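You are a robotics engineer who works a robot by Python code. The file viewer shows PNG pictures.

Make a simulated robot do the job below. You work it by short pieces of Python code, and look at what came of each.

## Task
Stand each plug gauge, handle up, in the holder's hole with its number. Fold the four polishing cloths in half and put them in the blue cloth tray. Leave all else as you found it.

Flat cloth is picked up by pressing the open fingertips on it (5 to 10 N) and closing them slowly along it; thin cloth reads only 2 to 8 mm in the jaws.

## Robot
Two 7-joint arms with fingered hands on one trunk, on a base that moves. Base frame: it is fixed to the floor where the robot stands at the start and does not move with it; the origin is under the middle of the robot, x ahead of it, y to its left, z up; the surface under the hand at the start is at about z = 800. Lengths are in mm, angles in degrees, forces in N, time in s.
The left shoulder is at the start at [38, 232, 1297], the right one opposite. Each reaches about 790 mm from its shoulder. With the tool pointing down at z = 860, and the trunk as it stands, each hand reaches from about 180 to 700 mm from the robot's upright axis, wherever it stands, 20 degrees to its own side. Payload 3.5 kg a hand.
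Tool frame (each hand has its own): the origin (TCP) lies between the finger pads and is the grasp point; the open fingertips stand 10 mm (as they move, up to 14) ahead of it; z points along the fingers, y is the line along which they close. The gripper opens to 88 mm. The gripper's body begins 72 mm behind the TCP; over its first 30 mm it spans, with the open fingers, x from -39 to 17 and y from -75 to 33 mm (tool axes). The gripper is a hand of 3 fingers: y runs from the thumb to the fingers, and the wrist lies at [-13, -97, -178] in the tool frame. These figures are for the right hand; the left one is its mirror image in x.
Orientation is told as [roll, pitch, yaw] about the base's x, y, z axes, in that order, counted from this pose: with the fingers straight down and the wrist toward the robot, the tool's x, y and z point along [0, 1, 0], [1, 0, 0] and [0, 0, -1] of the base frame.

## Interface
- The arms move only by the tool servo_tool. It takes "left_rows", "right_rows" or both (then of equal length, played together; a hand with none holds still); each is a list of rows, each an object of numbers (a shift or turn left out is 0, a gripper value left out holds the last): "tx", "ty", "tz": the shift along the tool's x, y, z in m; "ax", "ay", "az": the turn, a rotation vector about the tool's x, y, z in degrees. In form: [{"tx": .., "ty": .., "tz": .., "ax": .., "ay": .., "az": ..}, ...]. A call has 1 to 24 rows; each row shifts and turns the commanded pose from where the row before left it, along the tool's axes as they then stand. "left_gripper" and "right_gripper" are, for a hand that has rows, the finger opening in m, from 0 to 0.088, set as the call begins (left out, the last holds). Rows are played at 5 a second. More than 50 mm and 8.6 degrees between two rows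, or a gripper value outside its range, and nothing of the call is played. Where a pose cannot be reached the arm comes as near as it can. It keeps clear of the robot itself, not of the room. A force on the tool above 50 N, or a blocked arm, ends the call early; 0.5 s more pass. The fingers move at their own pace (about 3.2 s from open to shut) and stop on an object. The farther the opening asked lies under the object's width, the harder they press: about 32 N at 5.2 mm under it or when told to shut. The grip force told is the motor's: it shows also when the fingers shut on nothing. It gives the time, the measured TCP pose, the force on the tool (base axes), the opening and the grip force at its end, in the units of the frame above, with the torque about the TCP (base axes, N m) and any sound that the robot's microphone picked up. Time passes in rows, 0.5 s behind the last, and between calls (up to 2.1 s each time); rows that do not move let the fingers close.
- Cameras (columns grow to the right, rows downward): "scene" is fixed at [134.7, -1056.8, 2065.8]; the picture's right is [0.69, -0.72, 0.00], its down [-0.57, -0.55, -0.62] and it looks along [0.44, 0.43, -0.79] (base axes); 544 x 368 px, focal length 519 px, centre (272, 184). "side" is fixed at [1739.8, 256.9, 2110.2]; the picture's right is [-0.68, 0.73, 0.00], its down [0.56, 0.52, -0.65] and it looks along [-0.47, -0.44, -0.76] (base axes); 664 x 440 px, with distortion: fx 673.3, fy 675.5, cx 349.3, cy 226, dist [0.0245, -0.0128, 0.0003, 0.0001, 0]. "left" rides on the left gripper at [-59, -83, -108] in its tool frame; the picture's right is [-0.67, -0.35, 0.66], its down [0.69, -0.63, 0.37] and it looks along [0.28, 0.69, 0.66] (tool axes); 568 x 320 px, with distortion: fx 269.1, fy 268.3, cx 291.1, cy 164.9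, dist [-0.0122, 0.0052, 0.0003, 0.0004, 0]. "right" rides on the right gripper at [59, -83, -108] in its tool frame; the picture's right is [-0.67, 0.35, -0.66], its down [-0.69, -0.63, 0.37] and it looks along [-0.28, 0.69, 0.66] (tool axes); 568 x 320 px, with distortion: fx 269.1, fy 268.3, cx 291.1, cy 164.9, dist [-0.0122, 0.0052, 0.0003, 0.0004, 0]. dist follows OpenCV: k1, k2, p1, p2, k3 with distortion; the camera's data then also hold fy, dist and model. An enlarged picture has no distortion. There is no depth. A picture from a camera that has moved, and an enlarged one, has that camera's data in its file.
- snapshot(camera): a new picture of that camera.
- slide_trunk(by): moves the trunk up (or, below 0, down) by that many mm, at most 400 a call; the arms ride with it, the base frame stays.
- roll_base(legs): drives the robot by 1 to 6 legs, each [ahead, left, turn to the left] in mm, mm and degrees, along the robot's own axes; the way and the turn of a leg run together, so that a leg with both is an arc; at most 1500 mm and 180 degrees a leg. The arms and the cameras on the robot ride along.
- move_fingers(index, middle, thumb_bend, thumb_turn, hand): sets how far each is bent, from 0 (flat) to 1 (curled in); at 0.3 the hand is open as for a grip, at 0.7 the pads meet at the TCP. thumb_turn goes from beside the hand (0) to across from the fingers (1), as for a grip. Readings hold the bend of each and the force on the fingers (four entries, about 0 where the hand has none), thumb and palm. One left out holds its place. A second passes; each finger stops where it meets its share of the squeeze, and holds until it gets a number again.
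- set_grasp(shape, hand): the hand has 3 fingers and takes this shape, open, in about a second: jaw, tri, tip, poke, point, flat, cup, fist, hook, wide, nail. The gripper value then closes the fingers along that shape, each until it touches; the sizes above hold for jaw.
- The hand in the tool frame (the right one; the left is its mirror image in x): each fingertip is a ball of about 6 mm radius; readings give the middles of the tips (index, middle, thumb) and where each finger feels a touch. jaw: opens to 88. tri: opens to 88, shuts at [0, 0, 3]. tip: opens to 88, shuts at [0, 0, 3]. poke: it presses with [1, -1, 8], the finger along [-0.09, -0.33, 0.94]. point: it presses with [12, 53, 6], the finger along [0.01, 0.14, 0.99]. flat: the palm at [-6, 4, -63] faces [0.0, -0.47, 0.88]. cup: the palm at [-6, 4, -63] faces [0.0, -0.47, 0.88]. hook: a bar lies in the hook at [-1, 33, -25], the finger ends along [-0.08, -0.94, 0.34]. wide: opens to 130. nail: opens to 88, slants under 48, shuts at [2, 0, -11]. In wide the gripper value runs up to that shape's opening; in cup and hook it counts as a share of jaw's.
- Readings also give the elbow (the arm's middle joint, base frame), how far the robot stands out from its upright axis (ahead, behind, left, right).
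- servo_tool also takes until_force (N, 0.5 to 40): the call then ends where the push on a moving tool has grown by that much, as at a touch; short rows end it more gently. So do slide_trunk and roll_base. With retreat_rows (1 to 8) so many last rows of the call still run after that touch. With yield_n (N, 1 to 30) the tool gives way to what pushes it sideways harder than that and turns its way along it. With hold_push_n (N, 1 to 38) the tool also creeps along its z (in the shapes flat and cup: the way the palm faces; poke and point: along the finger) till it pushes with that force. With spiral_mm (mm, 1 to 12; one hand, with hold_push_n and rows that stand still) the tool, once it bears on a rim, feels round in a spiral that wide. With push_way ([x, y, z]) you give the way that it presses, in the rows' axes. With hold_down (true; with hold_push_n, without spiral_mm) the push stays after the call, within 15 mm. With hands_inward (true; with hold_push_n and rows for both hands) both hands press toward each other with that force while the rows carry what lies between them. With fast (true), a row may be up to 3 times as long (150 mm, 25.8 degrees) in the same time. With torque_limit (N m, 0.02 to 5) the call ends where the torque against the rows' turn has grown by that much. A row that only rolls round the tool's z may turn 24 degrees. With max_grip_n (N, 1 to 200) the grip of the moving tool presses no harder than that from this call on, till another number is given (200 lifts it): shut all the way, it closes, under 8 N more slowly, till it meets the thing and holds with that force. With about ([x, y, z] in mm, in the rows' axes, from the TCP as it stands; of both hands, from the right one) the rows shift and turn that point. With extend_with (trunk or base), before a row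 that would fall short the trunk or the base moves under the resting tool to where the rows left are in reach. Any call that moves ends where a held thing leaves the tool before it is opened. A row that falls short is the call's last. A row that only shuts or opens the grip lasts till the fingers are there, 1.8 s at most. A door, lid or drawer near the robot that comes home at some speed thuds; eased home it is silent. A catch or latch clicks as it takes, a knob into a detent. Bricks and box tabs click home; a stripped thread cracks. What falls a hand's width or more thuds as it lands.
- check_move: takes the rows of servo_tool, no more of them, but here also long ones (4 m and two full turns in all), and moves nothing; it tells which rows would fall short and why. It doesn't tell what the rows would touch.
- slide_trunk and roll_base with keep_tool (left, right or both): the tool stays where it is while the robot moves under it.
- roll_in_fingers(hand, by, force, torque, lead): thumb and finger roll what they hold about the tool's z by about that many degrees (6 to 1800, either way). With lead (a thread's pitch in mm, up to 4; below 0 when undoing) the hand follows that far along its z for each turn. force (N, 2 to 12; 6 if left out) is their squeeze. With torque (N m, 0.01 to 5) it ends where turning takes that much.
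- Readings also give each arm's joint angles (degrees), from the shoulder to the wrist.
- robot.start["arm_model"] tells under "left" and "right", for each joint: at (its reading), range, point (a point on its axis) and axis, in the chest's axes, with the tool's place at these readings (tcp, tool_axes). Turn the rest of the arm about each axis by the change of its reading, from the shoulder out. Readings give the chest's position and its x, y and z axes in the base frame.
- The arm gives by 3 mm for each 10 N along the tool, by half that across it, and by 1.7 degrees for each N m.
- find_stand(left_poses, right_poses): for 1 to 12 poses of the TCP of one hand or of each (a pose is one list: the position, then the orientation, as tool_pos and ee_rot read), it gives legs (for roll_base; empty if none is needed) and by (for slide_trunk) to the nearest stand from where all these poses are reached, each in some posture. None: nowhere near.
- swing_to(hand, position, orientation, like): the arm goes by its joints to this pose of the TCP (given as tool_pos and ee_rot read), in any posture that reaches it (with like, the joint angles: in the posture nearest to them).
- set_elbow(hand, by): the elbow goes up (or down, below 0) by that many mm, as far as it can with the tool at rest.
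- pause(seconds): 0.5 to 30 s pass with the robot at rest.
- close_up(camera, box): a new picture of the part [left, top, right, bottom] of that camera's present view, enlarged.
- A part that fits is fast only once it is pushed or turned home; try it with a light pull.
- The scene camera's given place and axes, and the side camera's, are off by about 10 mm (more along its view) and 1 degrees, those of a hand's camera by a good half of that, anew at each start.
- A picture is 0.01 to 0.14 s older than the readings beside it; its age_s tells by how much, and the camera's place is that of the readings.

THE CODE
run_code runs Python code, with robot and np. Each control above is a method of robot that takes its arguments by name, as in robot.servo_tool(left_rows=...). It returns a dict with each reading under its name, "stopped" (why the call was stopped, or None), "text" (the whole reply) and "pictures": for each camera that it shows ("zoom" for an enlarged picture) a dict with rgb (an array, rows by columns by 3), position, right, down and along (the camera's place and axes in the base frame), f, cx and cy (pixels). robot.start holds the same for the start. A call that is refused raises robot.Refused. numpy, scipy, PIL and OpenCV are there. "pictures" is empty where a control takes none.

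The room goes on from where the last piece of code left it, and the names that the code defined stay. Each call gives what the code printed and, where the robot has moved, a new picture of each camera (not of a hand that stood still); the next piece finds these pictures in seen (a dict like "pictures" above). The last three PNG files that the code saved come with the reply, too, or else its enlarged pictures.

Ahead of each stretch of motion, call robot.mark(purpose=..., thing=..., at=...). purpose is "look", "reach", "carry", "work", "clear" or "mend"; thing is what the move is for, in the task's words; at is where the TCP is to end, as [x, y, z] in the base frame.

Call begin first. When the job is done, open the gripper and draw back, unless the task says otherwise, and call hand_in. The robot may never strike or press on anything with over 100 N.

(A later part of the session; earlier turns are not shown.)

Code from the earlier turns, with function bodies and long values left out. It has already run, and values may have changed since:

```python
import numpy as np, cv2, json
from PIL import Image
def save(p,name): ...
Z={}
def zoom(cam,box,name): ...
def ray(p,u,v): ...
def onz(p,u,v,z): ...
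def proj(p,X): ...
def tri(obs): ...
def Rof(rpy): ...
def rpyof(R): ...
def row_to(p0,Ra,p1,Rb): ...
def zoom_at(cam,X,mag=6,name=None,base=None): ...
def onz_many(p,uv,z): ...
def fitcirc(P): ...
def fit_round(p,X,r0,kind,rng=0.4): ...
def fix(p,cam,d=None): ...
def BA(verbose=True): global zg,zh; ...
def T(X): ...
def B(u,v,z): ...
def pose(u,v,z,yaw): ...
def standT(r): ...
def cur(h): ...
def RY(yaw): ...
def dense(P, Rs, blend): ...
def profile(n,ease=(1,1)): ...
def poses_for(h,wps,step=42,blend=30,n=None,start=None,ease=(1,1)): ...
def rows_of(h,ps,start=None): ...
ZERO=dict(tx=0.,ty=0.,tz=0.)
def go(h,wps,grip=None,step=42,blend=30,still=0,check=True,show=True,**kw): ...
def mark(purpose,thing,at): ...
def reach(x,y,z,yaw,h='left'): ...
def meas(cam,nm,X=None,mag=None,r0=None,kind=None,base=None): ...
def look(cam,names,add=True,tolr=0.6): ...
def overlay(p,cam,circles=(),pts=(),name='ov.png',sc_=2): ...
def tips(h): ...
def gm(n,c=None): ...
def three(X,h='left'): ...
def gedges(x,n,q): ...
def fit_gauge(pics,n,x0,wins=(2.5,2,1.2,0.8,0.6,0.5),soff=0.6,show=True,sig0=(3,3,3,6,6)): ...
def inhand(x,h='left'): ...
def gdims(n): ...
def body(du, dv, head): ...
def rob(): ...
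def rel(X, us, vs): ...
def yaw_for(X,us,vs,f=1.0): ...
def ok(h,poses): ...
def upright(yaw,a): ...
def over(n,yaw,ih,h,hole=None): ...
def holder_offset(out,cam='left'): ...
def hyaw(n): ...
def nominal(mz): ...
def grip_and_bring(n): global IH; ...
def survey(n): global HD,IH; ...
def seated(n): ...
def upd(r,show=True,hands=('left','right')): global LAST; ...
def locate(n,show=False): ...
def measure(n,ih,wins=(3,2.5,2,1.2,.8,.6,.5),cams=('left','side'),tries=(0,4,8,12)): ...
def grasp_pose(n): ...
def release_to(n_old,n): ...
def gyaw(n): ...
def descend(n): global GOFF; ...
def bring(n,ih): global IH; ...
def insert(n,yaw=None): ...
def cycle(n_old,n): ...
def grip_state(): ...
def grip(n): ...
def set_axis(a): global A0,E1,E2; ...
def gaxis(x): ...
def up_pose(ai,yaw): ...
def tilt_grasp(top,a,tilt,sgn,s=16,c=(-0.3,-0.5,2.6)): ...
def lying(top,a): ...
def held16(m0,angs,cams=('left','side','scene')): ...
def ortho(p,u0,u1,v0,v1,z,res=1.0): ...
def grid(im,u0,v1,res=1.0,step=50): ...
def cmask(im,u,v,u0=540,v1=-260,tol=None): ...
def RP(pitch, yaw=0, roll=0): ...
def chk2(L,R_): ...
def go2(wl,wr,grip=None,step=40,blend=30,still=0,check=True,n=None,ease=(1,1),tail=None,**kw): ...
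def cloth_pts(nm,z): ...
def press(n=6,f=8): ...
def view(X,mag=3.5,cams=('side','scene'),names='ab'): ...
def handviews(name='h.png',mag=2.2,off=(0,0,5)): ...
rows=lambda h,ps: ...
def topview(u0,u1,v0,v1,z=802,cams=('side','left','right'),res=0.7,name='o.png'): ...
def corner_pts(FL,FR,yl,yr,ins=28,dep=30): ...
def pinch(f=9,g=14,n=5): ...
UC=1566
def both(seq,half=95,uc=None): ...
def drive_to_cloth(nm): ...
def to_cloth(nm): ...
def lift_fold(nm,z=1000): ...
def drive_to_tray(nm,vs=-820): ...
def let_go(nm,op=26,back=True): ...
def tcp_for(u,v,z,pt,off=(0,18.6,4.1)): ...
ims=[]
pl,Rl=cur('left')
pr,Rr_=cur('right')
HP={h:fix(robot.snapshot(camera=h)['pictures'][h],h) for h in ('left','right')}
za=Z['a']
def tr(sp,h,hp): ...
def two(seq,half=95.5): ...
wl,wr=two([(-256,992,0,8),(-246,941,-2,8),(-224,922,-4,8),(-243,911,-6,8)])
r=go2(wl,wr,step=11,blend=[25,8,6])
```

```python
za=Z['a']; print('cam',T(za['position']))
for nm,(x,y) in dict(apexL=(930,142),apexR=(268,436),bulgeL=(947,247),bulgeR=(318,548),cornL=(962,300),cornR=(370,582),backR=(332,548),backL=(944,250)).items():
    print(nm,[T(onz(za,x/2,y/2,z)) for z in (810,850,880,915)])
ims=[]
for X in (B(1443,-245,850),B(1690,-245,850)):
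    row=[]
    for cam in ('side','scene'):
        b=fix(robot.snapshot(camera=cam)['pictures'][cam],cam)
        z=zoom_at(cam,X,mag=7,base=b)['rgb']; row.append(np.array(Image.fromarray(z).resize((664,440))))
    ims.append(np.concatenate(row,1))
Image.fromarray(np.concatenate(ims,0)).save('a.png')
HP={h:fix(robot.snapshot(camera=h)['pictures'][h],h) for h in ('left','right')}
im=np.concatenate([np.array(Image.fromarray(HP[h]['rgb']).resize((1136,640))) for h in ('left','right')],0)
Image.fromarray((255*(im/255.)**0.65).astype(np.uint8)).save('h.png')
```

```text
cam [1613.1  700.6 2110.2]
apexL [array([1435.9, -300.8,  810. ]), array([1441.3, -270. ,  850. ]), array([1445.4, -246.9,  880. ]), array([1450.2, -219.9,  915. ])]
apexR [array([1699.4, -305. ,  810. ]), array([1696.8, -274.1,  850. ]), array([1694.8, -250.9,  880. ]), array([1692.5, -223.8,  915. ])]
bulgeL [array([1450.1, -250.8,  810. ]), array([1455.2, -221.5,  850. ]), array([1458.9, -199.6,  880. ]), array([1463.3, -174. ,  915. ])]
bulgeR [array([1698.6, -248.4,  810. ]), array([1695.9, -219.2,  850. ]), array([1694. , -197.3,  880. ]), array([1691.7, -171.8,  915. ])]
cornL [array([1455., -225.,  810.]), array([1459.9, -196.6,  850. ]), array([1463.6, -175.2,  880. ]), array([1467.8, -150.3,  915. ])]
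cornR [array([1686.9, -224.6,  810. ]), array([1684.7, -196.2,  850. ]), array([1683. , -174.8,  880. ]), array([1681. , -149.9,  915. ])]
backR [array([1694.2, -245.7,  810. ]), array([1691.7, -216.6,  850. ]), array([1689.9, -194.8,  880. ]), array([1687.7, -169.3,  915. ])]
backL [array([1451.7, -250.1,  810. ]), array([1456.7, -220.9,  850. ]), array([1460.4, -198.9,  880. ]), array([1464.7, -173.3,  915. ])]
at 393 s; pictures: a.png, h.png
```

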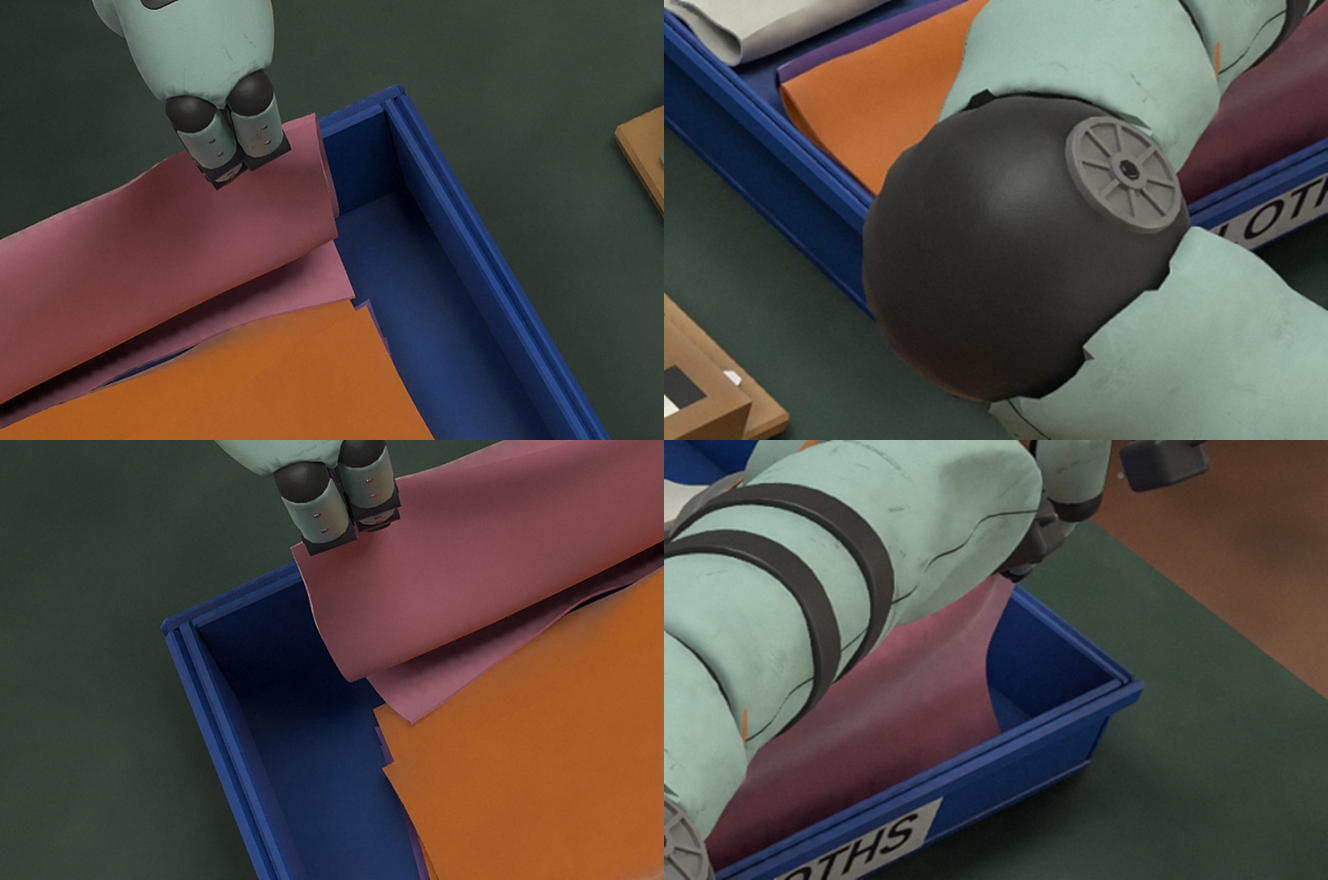

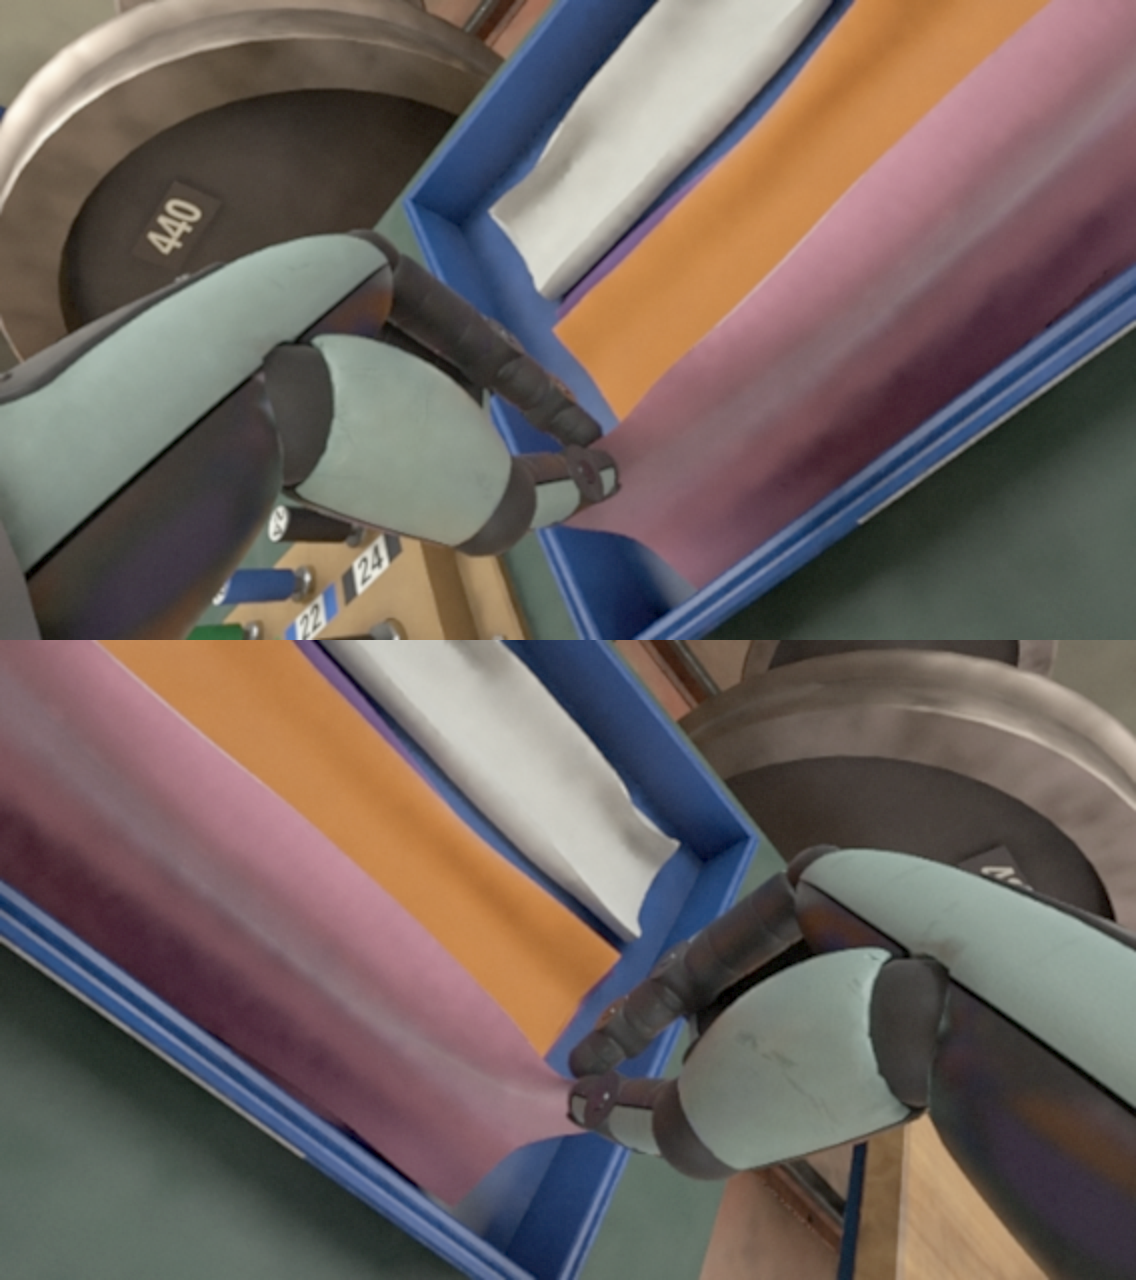

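```python
za=fix(Z['a'],'side')
for nm,(x,y) in dict(apexL=(930,142),apexR=(268,436),bulgeL=(947,247),bulgeR=(318,548),cornL=(962,300),cornR=(370,582),backR=(332,548),backL=(944,250),nearL=(948,228)).items():
    print(nm,[T(onz(za,x/2,y/2,z)) for z in (810,850,880,915)])
print('near corner R',[T(onz(HP['right'],452/2,(1203-640)/2,z)) for z in (806,815,825,835)])
topview(1400,1740,-300,-80,812,('side',),0.4,'o2.png')
```

```text
apexL [array([1424.6, -317.8,  810. ]), array([1430.2, -286.9,  850. ]), array([1434.4, -263.6,  880. ]), array([1439.3, -236.5,  915. ])]
apexR [array([1690.3, -320.9,  810. ]), array([1687.8, -289.8,  850. ]), array([1685.9, -266.5,  880. ]), array([1683.7, -239.4,  915. ])]
bulgeL [array([1439. , -267.3,  810. ]), array([1444.1, -237.9,  850. ]), array([1448. , -215.8,  880. ]), array([1452.5, -190.1,  915. ])]
bulgeR [array([1689.4, -263.8,  810. ]), array([1686.9, -234.5,  850. ]), array([1685. , -212.5,  880. ]), array([1682.9, -186.8,  915. ])]
cornL [array([1443.9, -241.2,  810. ]), array([1448.9, -212.6,  850. ]), array([1452.7, -191.1,  880. ]), array([1457.1, -166.1,  915. ])]
cornR [array([1677.6, -239.8,  810. ]), array([1675.5, -211.3,  850. ]), array([1673.9, -189.8,  880. ]), array([1672.1, -164.8,  915. ])]
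backR [array([1685. , -261.1,  810. ]), array([1682.6, -231.8,  850. ]), array([1680.9, -209.9,  880. ]), array([1678.8, -184.3,  915. ])]
backL [array([1440.5, -266.6,  810. ]), array([1445.6, -237.2,  850. ]), array([1449.5, -215.1,  880. ]), array([1454. , -189.4,  915. ])]
nearL [array([1435. , -275.4,  810. ]), array([1440.3, -245.8,  850. ]), array([1444.3, -223.5,  880. ]), array([1448.9, -197.6,  915. ])]
near corner R [array([1690.6, -263.5,  806. ]), array([1687. , -265.5,  815. ]), array([1682.9, -267.8,  825. ]), array([1678.8, -270.1,  835. ])]
at 393 s; pictures: o2.png
```

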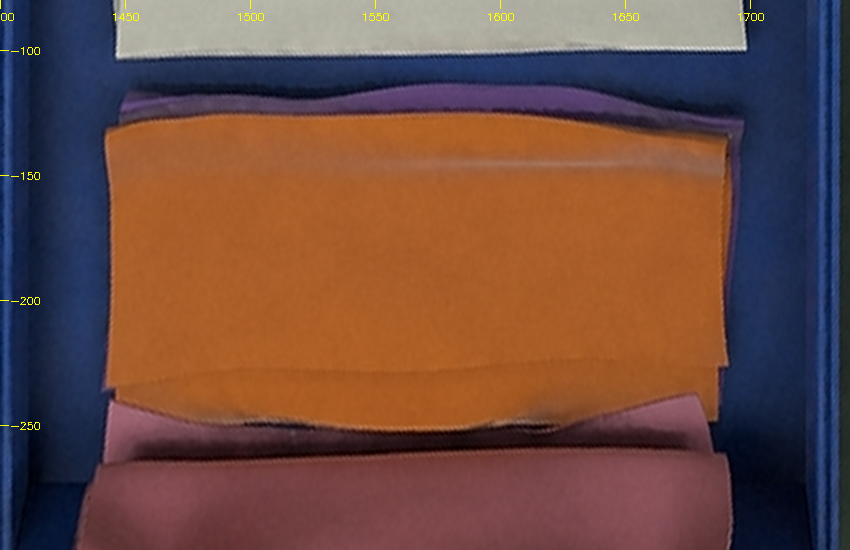

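```python
wl,wr=two([(-218,927,-6,7),(-168,924,-12,7)])
mark('mend','pink polishing cloth',wl[-1][0])
r=go2(wl,wr,step=12,blend=15)
print(r['left_fingertips'],r['right_fingertips'])
view(B(UC,-200,840),mag=3.0)
topview(1410,1730,-290,-150,812,('left','right'),0.45,'o1.png')
```

```text
t 395.1 stopped None
  left T [1470.4 -167.6  924.1] rot [-0.2 12.1 -0.1] F [-0.3 -0.2  0.2] w 4.8 gf 8.8 ff [0.0, 0.0, 0.0, 0.0, 0.1, 0.0]
  right T [1660.8 -167.5  930.4] rot [ 0.  12.1  0.1] F [-0.3 -2.   0.9] w 2.0 gf 9.0 ff [0.0, 0.0, 0.0, 0.1, 0.1, 0.1]
  joints [127.6, 50.9, -90.6, 81.0, 117.9, -88.6, 84.6] [127.2, 53.3, -89.7, 81.7, 118.3, -89.5, 82.9] elbows [1236.7 -415.7 1119. ] [1888.8 -422.3 1119. ]
[[-1.7, 3.2, 2.3], [7.1, -2.0, -49.0], [0.4, -9.0, 1.6]] [[2.5, 2.8, 3.2], [-6.3, -1.6, -48.7], [-2.9, -6.0, 1.3]]
at 396 s; pictures: scene, right, left, side, a.png, b.png, o1.png
```

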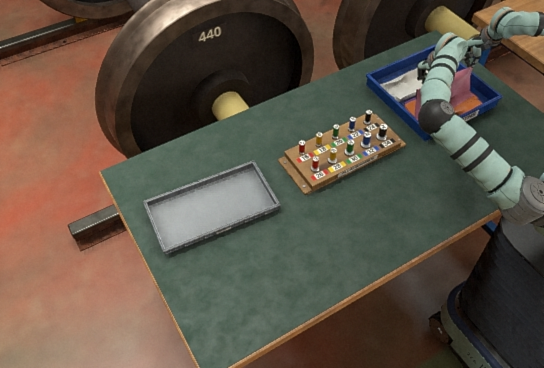

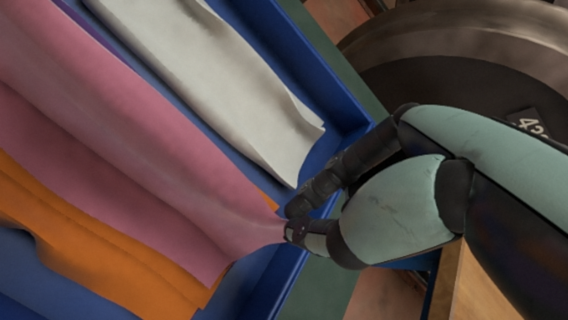

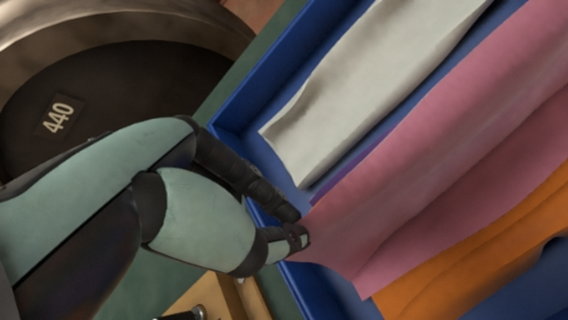

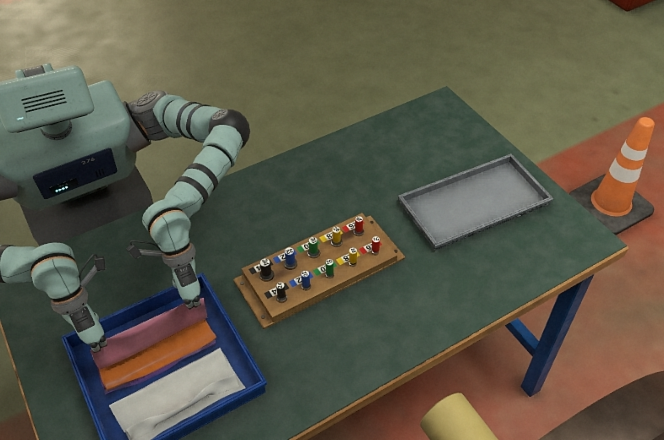

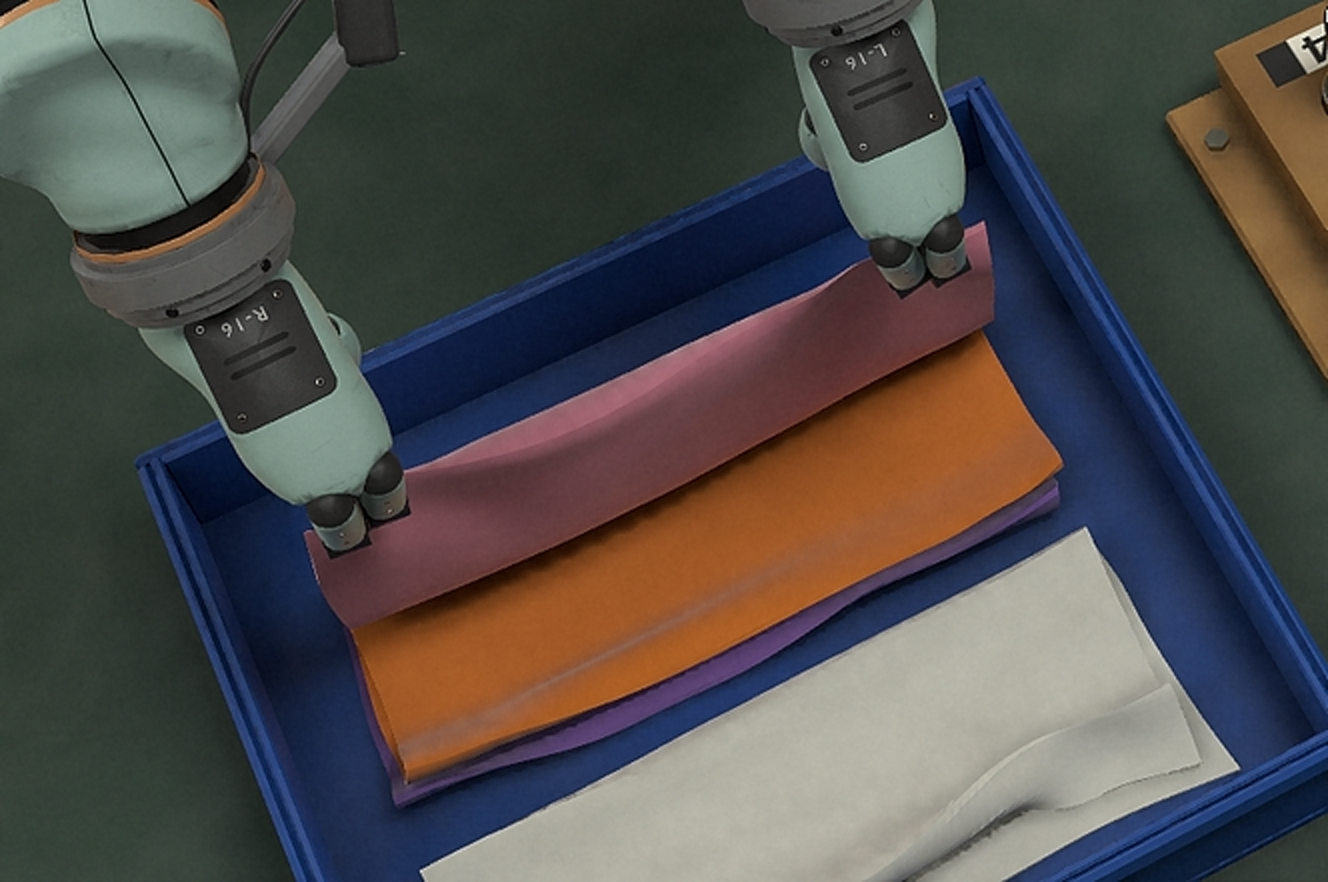

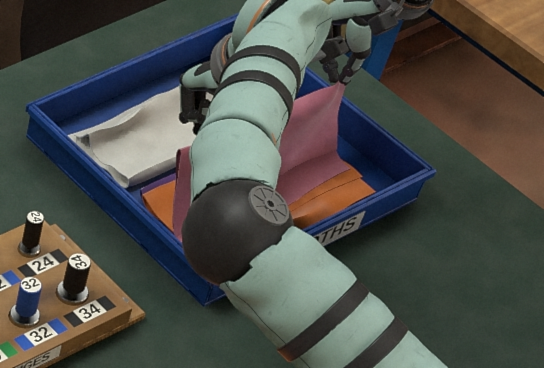

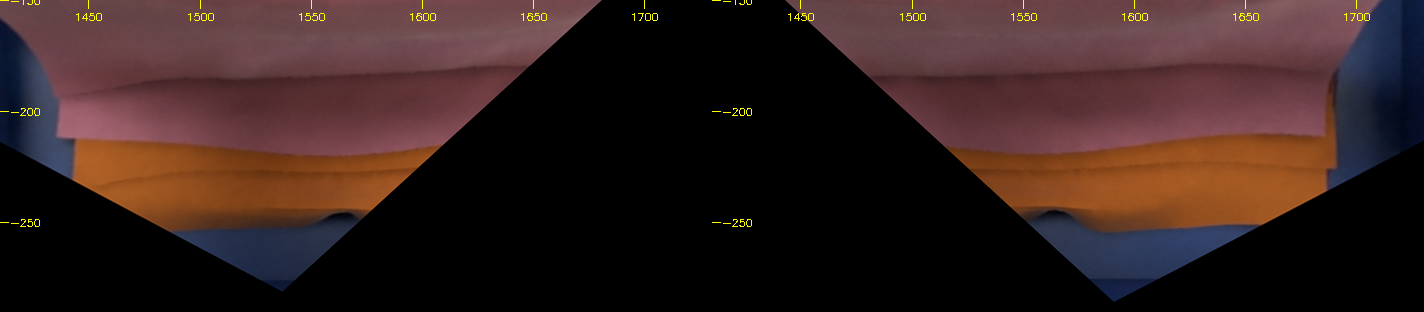

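```python
wl,wr=two([(-180,930,-12,7),(-203,930,-12,7)])
mark('carry','pink polishing cloth',B(UC-95.5,-118,842))
r=go2(wl,wr,step=9,blend=8)
print(r['left_fingertips'],r['right_fingertips'])
view(B(UC,-200,840),mag=3.0)
topview(1410,1730,-290,-150,813,('left','right'),0.45,'o1.png')
```

```text
t 397.7 stopped None
  left T [1471.1 -203.   929.9] rot [-0.2 12.  -0.1] F [-1.1 -0.5 -0.3] w 4.8 gf 9.3 ff [0.0, 0.0, 0.1, 0.0, 0.1, 0.0]
  right T [1662.2 -203.   937.8] rot [ 0.  12.   0.1] F [0.5 0.5 1.1] w 2.0 gf 9.5 ff [0.0, 0.0, 0.0, 0.1, 0.1, 0.0]
  joints [130.0, 55.0, -91.3, 91.0, 118.4, -89.4, 91.1] [129.6, 57.8, -90.2, 91.7, 119.0, -90.6, 89.1] elbows [1219.2 -427.6 1132. ] [1907. -436. 1131.]
[[-1.7, 3.2, 2.3], [7.1, -2.0, -49.0], [0.4, -9.0, 1.6]] [[2.5, 2.8, 3.2], [-6.3, -1.6, -48.7], [-2.9, -6.0, 1.3]]
at 399 s; pictures: scene, right, left, side, a.png, b.png, o1.png
```

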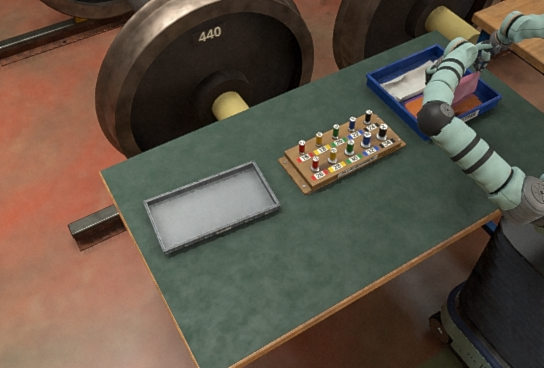

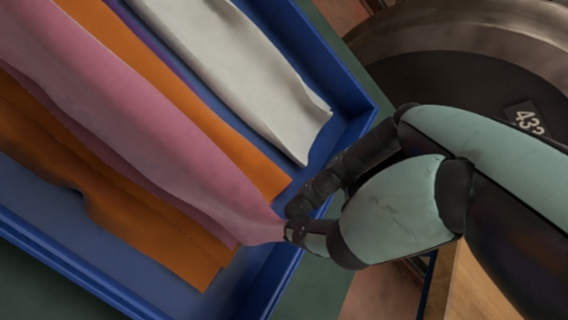

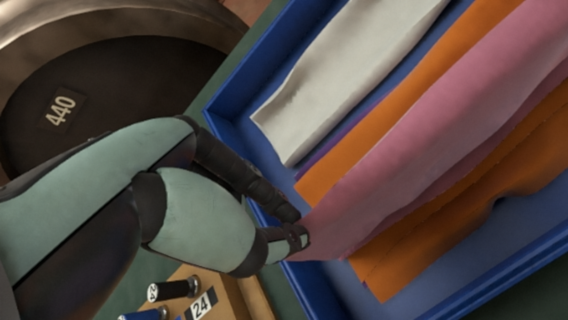

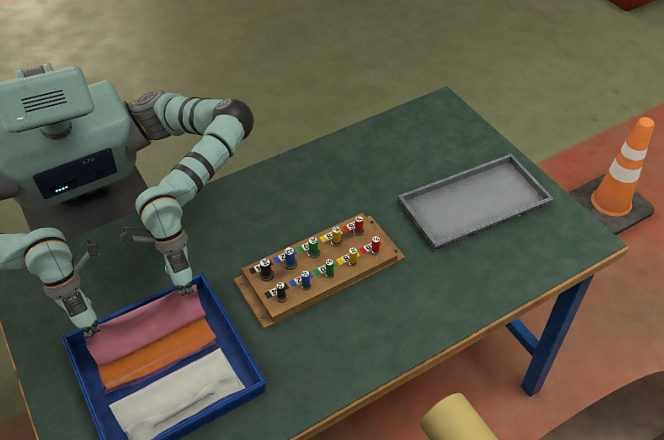

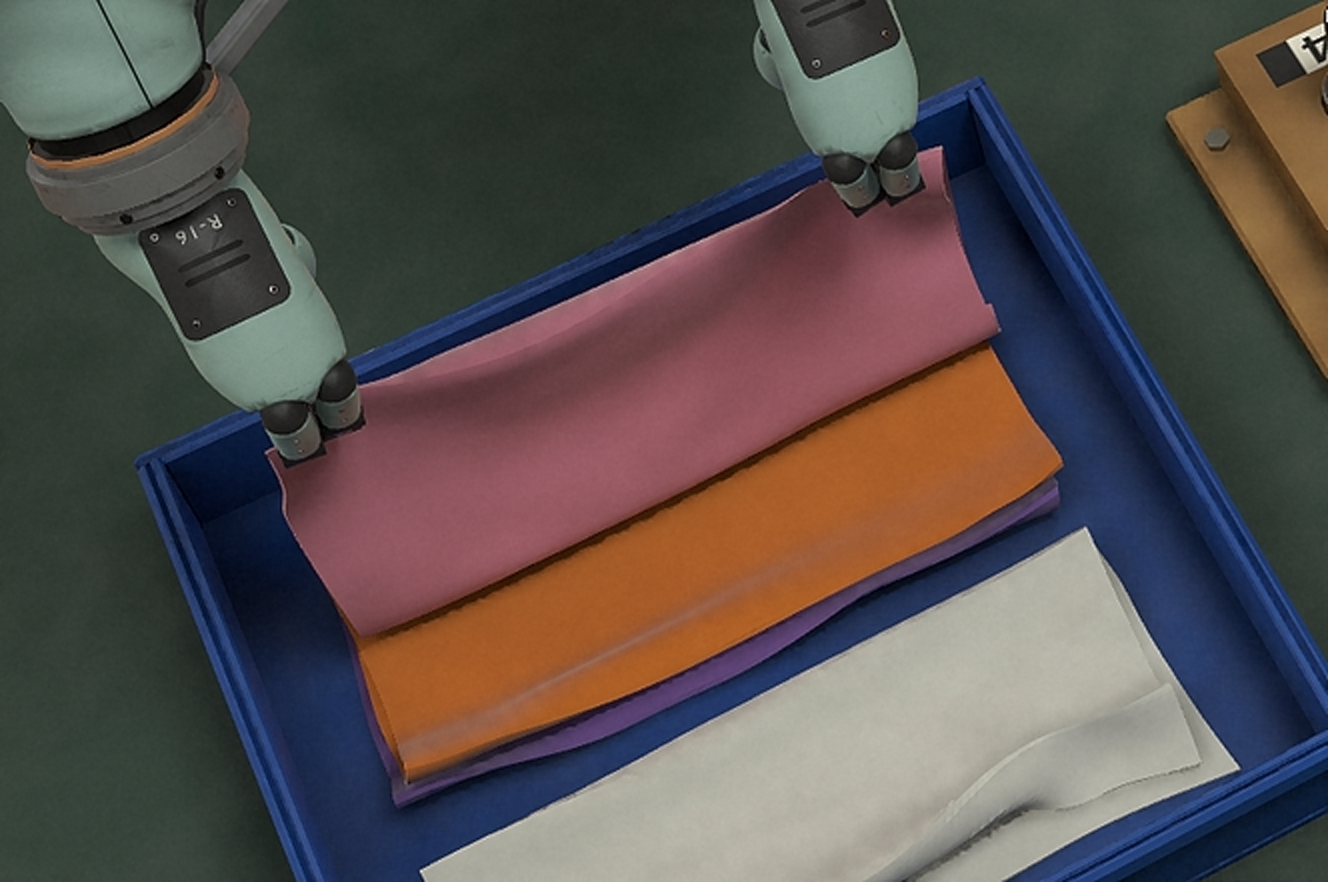

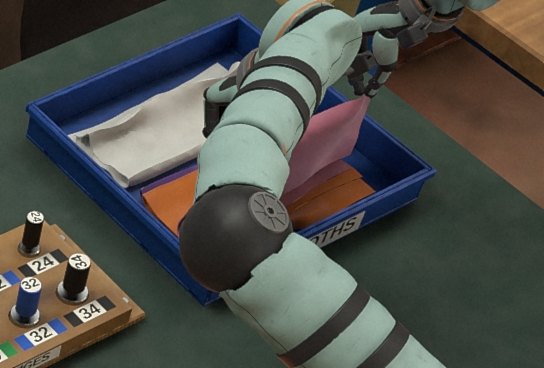

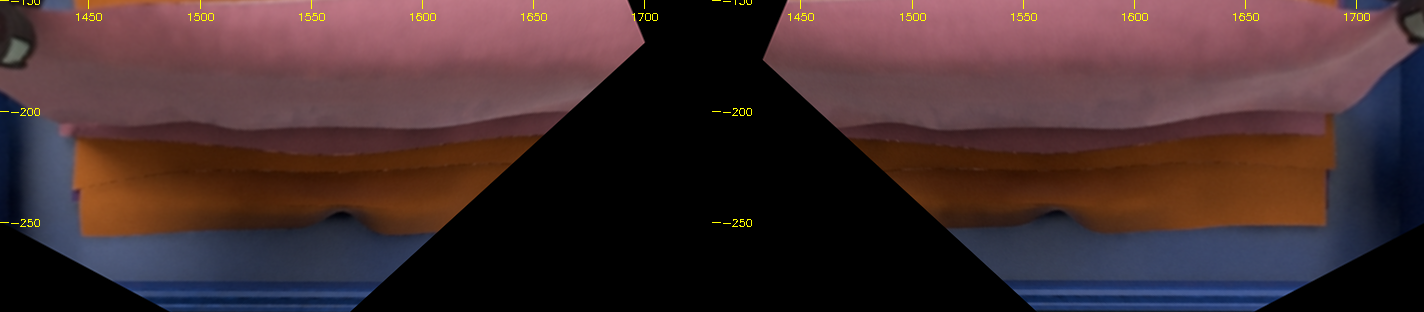

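```python
wl,wr=two([(-197,922,-14,7),(-178,907,-16,7),(-150,885,-20,6),(-123,859,-24,4),(-109,846,-26,2)])
mark('carry','pink polishing cloth',wl[-1][0])
r=go2(wl,wr,step=11,blend=10)
print(r['left_fingertips'],r['right_fingertips'])
view(B(UC,-160,830),mag=3.0)
topview(1400,1740,-300,-60,815,('side','scene'),0.5,'o2.png')
```

```text
t 402.9 stopped None
  left T [1468.9 -108.8  846.7] rot [ 0.8 25.9  0.5] F [0.2 2.2 0.9] w 4.8 gf 9.6 ff [0.1, 0.1, 0.0, 0.1, 0.0, 0.1]
  right T [1661.2 -109.   848. ] rot [-0.1 25.8 -0. ] F [-0.8 -1.2  0.5] w 2.0 gf 9.2 ff [0.0, 0.0, 0.0, 0.0, 0.0, 0.0]
  joints [117.1, 29.5, -87.3, 36.8, 127.9, -97.3, 62.0] [116.5, 32.6, -86.7, 39.9, 127.5, -96.6, 61.2] elbows [1331.2 -381.9 1045. ] [1798.6 -383.4 1047. ]
[[-1.7, 3.2, 2.3], [7.1, -2.0, -49.0], [0.4, -9.0, 1.6]] [[2.5, 2.8, 3.2], [-6.3, -1.6, -48.7], [-2.9, -6.0, 1.3]]
at 403 s; pictures: scene, right, left, side, a.png, b.png, o2.png
```

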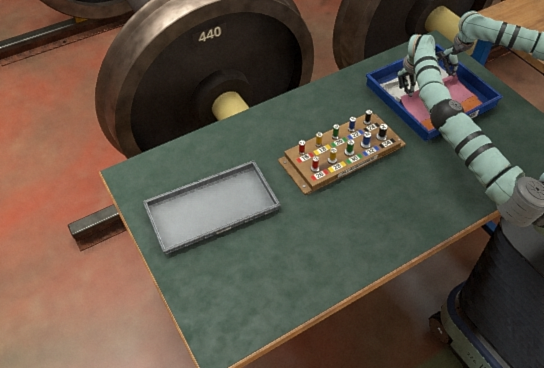

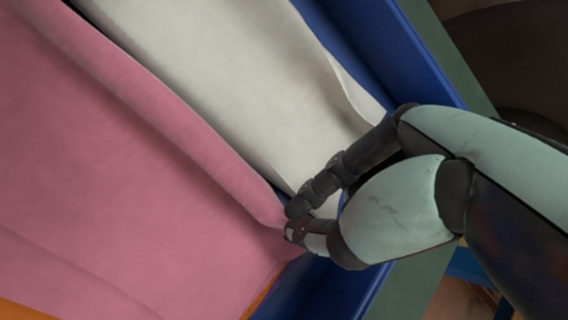

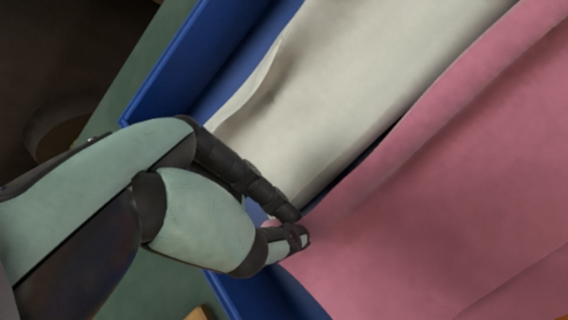

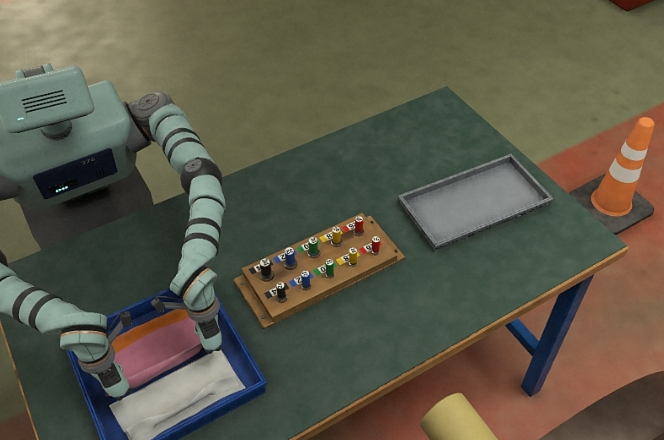

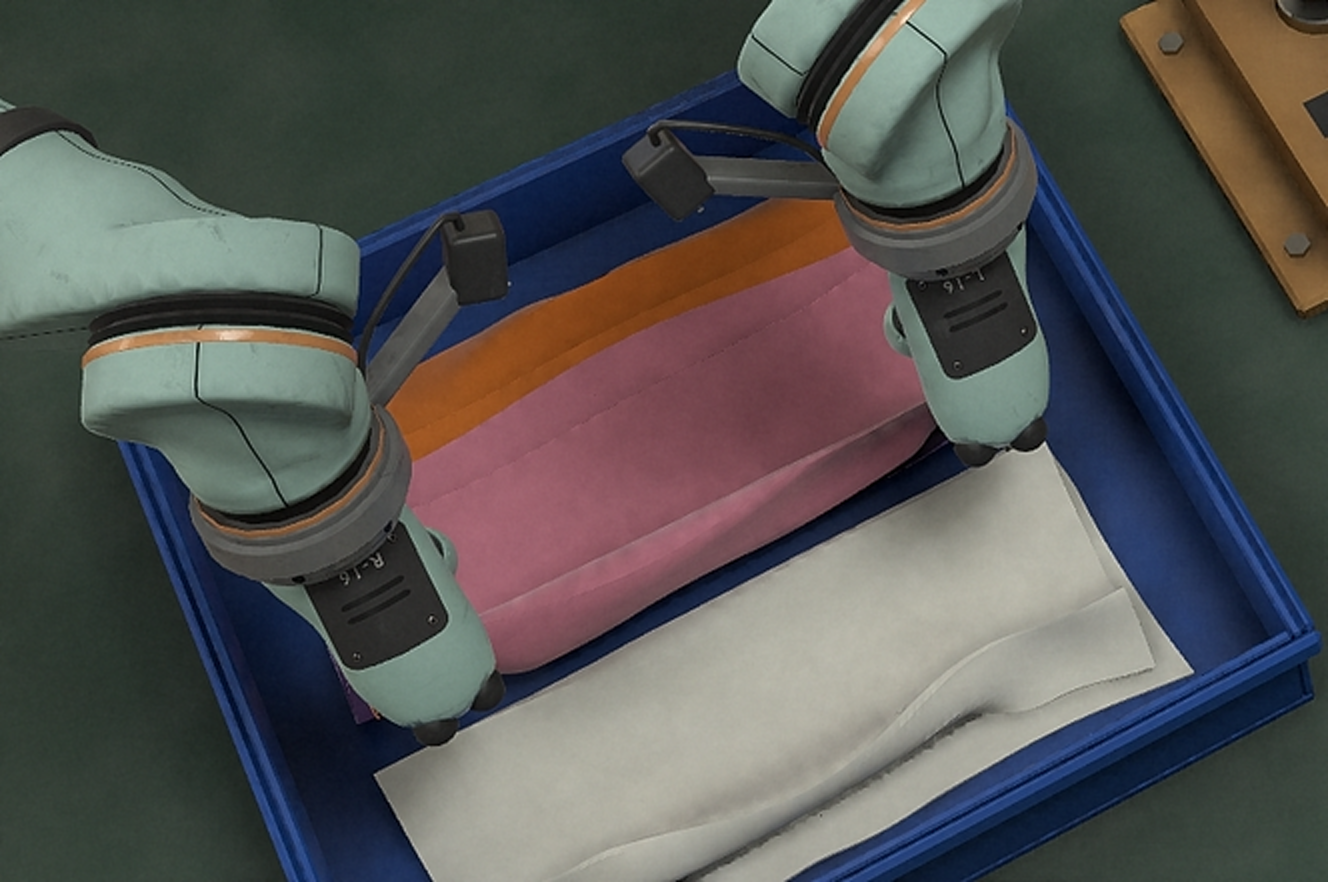

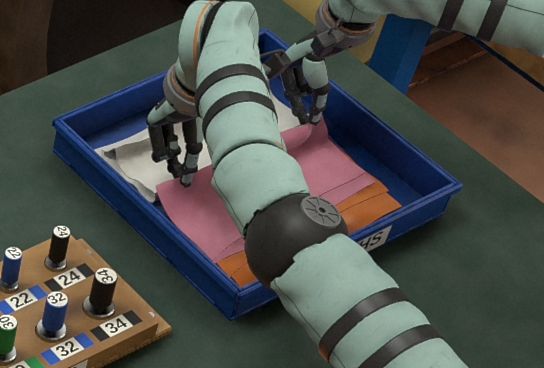

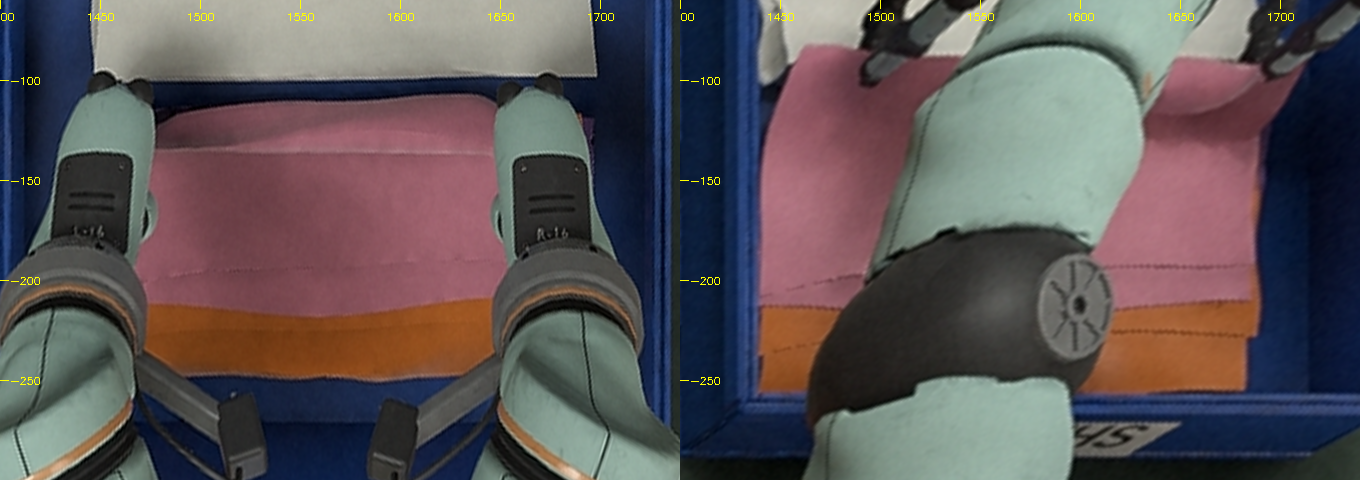

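```python
wl,wr=two([(-101,842,-24,0)]); wr=[(B(UC+95.5,-97,842),RP(-24))]
mark('carry','pink polishing cloth',wl[-1][0])
r=go2(wl,wr,step=6)
topview(1400,1740,-300,-60,815,('side',),0.5,'o1.png')
mark('clear','pink polishing cloth',B(UC-95,-130,930))
r=upd(robot.servo_tool(left_rows=[ZERO],right_rows=[ZERO],left_gripper=0.026,right_gripper=0.026),show=False)
r=go2(*both([(-96,866,-21),(-115,905,-14),(-150,935,-8)],half=95),step=18,blend=15)
view(B(UC,-120,830),mag=3.0)
topview(1400,1740,-300,60,815,('side','scene'),0.5,'o2.png')
```

```text
t 403.8 stopped None
  left T [1470.8 -101.1  841.9] rot [-0.4 24.4 -0.1] F [-0.1 -0.   0.5] w 4.8 gf 9.6 ff [0.0, 0.0, 0.0, 0.0, 0.1, 0.0]
  right T [1662.3  -97.   841.6] rot [ 0.  24.5  0.1] F [-0.7 -2.3  0. ] w 2.0 gf 9.4 ff [0.0, 0.1, 0.0, 0.0, 0.0, 0.1]
  joints [116.5, 29.1, -86.9, 35.8, 126.3, -94.4, 60.3] [115.8, 30.1, -86.2, 34.5, 126.0, -94.8, 57.6] elbows [1333.1 -381.4 1041. ] [1787.  -382.4 1040. ]
t 408.0 stopped None
  left T [1470.7 -151.1  935. ] rot [-0.1  7.9  0.2] F [-1.1  2.  -1.1] w 26.9 gf 0.1 ff [0.0, 0.1, 0.0, 0.0, 0.0, 0.1]
  right T [1660.8 -151.1  935. ] rot [ 0.   7.9 -0.3] F [0.5 0.2 0.1] w 28.2 gf 0.1 ff [0.1, 0.1, 0.0, 0.0, 0.0, 0.0]
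  joints [129.5, 50.4, -93.0, 79.6, 114.6, -84.7, 83.5] [128.0, 52.9, -91.3, 80.9, 113.9, -85.4, 82.3] elbows [1241.3 -417.5 1127. ] [1885.7 -422.  1123. ]
at 408 s; pictures: scene, right, left, side, a.png, b.png, o2.png
```

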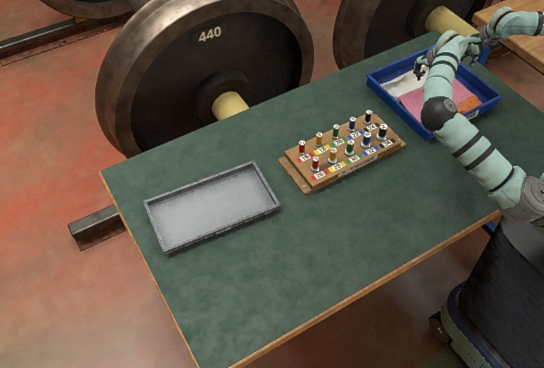

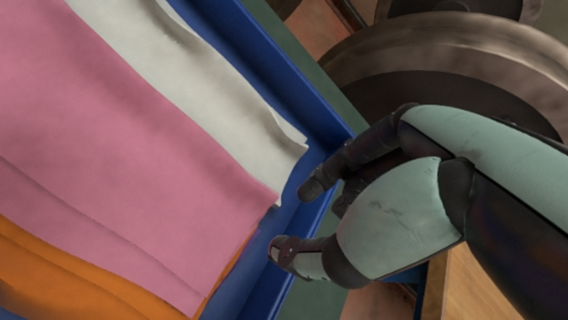

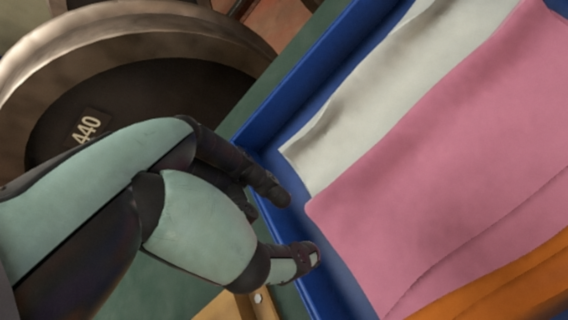

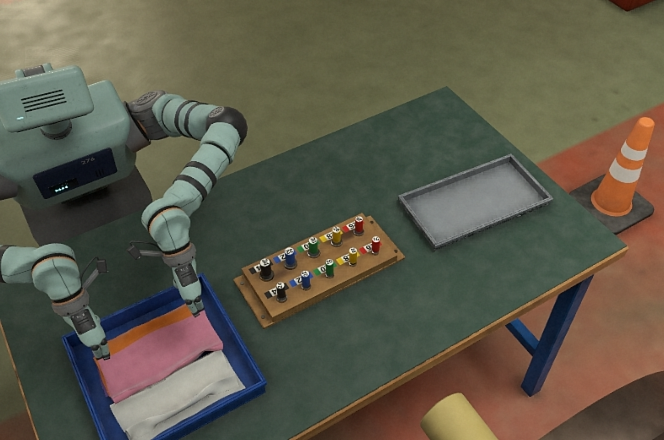

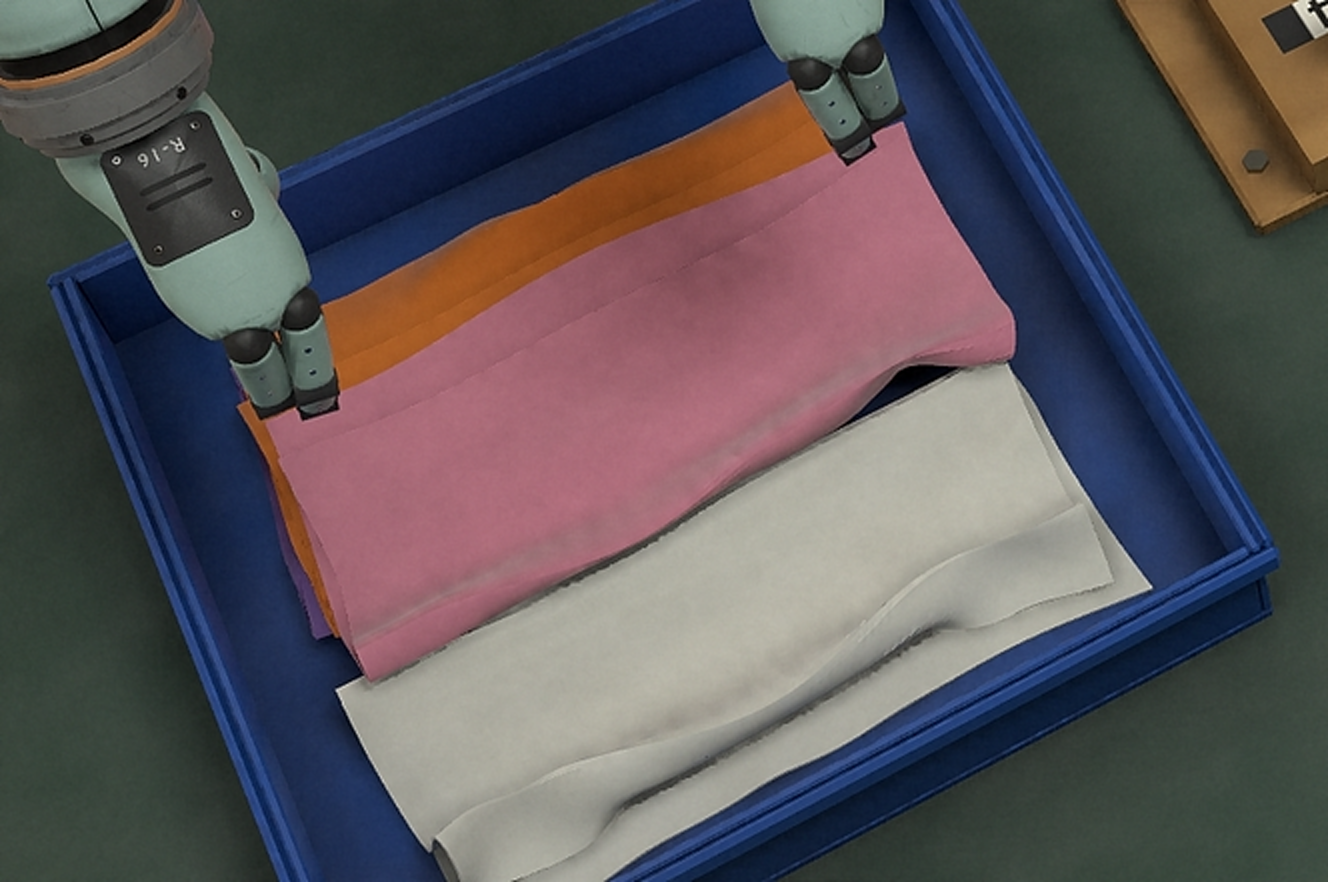

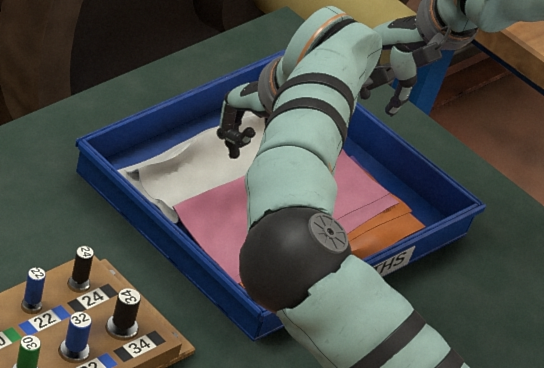

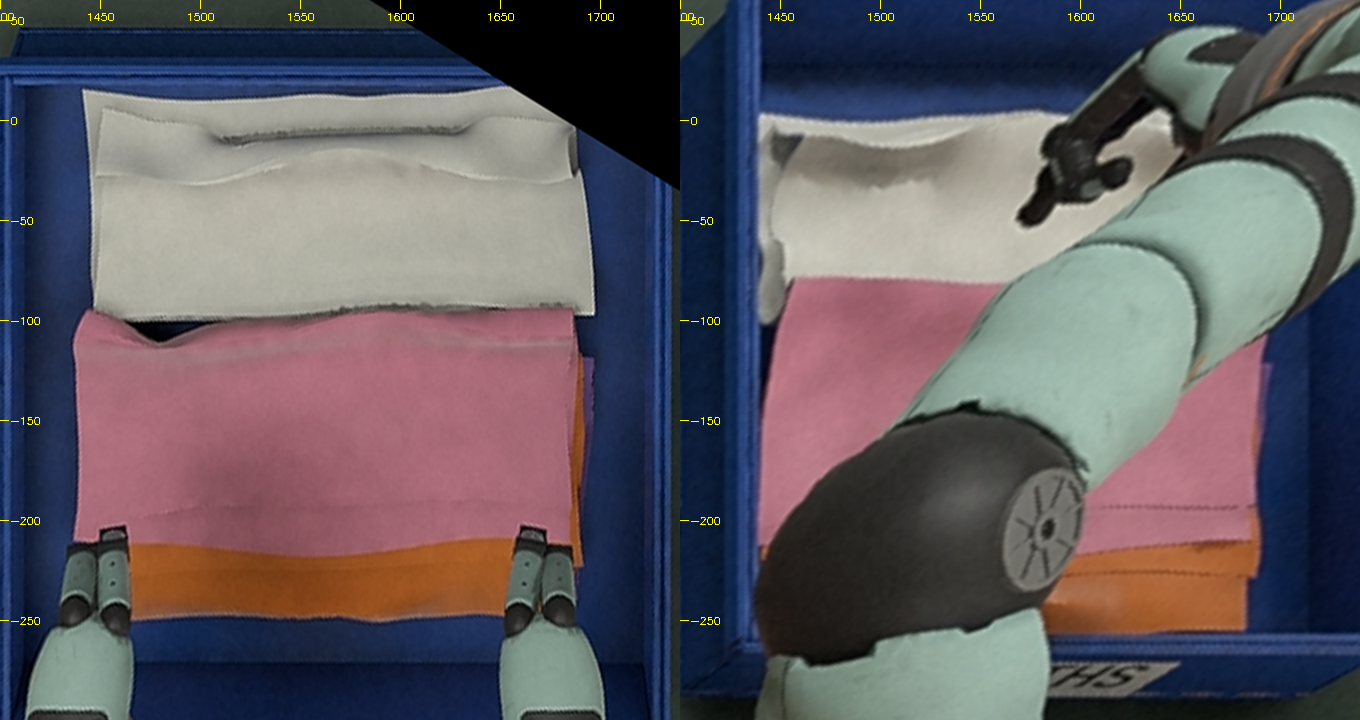

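```python
u0,v0,h0=rob()
A=B(u0-125,v0+440,1010); Bq=B(u0+125,v0+440,1010)
mark('clear','pink polishing cloth',A)
r=go2([(A,RP(0))],[(Bq,RP(0))],grip=88,step=24,still=3)
view(B(UC,-120,830),mag=3.0,cams=('side',),names='a')
topview(1380,1760,-310,70,818,('side','scene'),0.6,'o2.png')
ims=[]
for cam in ('side','scene'):
    b=fix(robot.snapshot(camera=cam)['pictures'][cam],cam)
    ims.append(np.array(Image.fromarray(zoom_at(cam,B(1165,-172,850),mag=3.2,base=b)['rgb']).resize((996,660))))
Image.fromarray(np.concatenate(ims,1)).save('g.png')
```

```text
t 411.2 stopped None
  left T [1434.2 -378.5 1009. ] rot [ 0.1 -0.1  0.1] F [0.9 0.5 0.3] w 81.6 gf 0.0 ff [0.0, 0.0, 0.0, 0.1, 0.0, 0.0]
  right T [1685.3 -378.  1009.9] rot [0.1 0.  0.1] F [ 0.5 -0.2  0.5] w 85.3 gf 0.0 ff [0.1, 0.0, 0.0, 0.1, 0.1, 0.1]
  joints [152.6, 76.8, -90.6, 133.1, 126.3, -98.7, 118.3] [153.3, 78.3, -91.8, 133.2, 125.9, -97.4, 116.0] elbows [1139.8 -532.9 1195. ] [1978.8 -540.9 1194. ]
at 413 s; pictures: scene, right, left, side, a.png, o2.png, g.png
```

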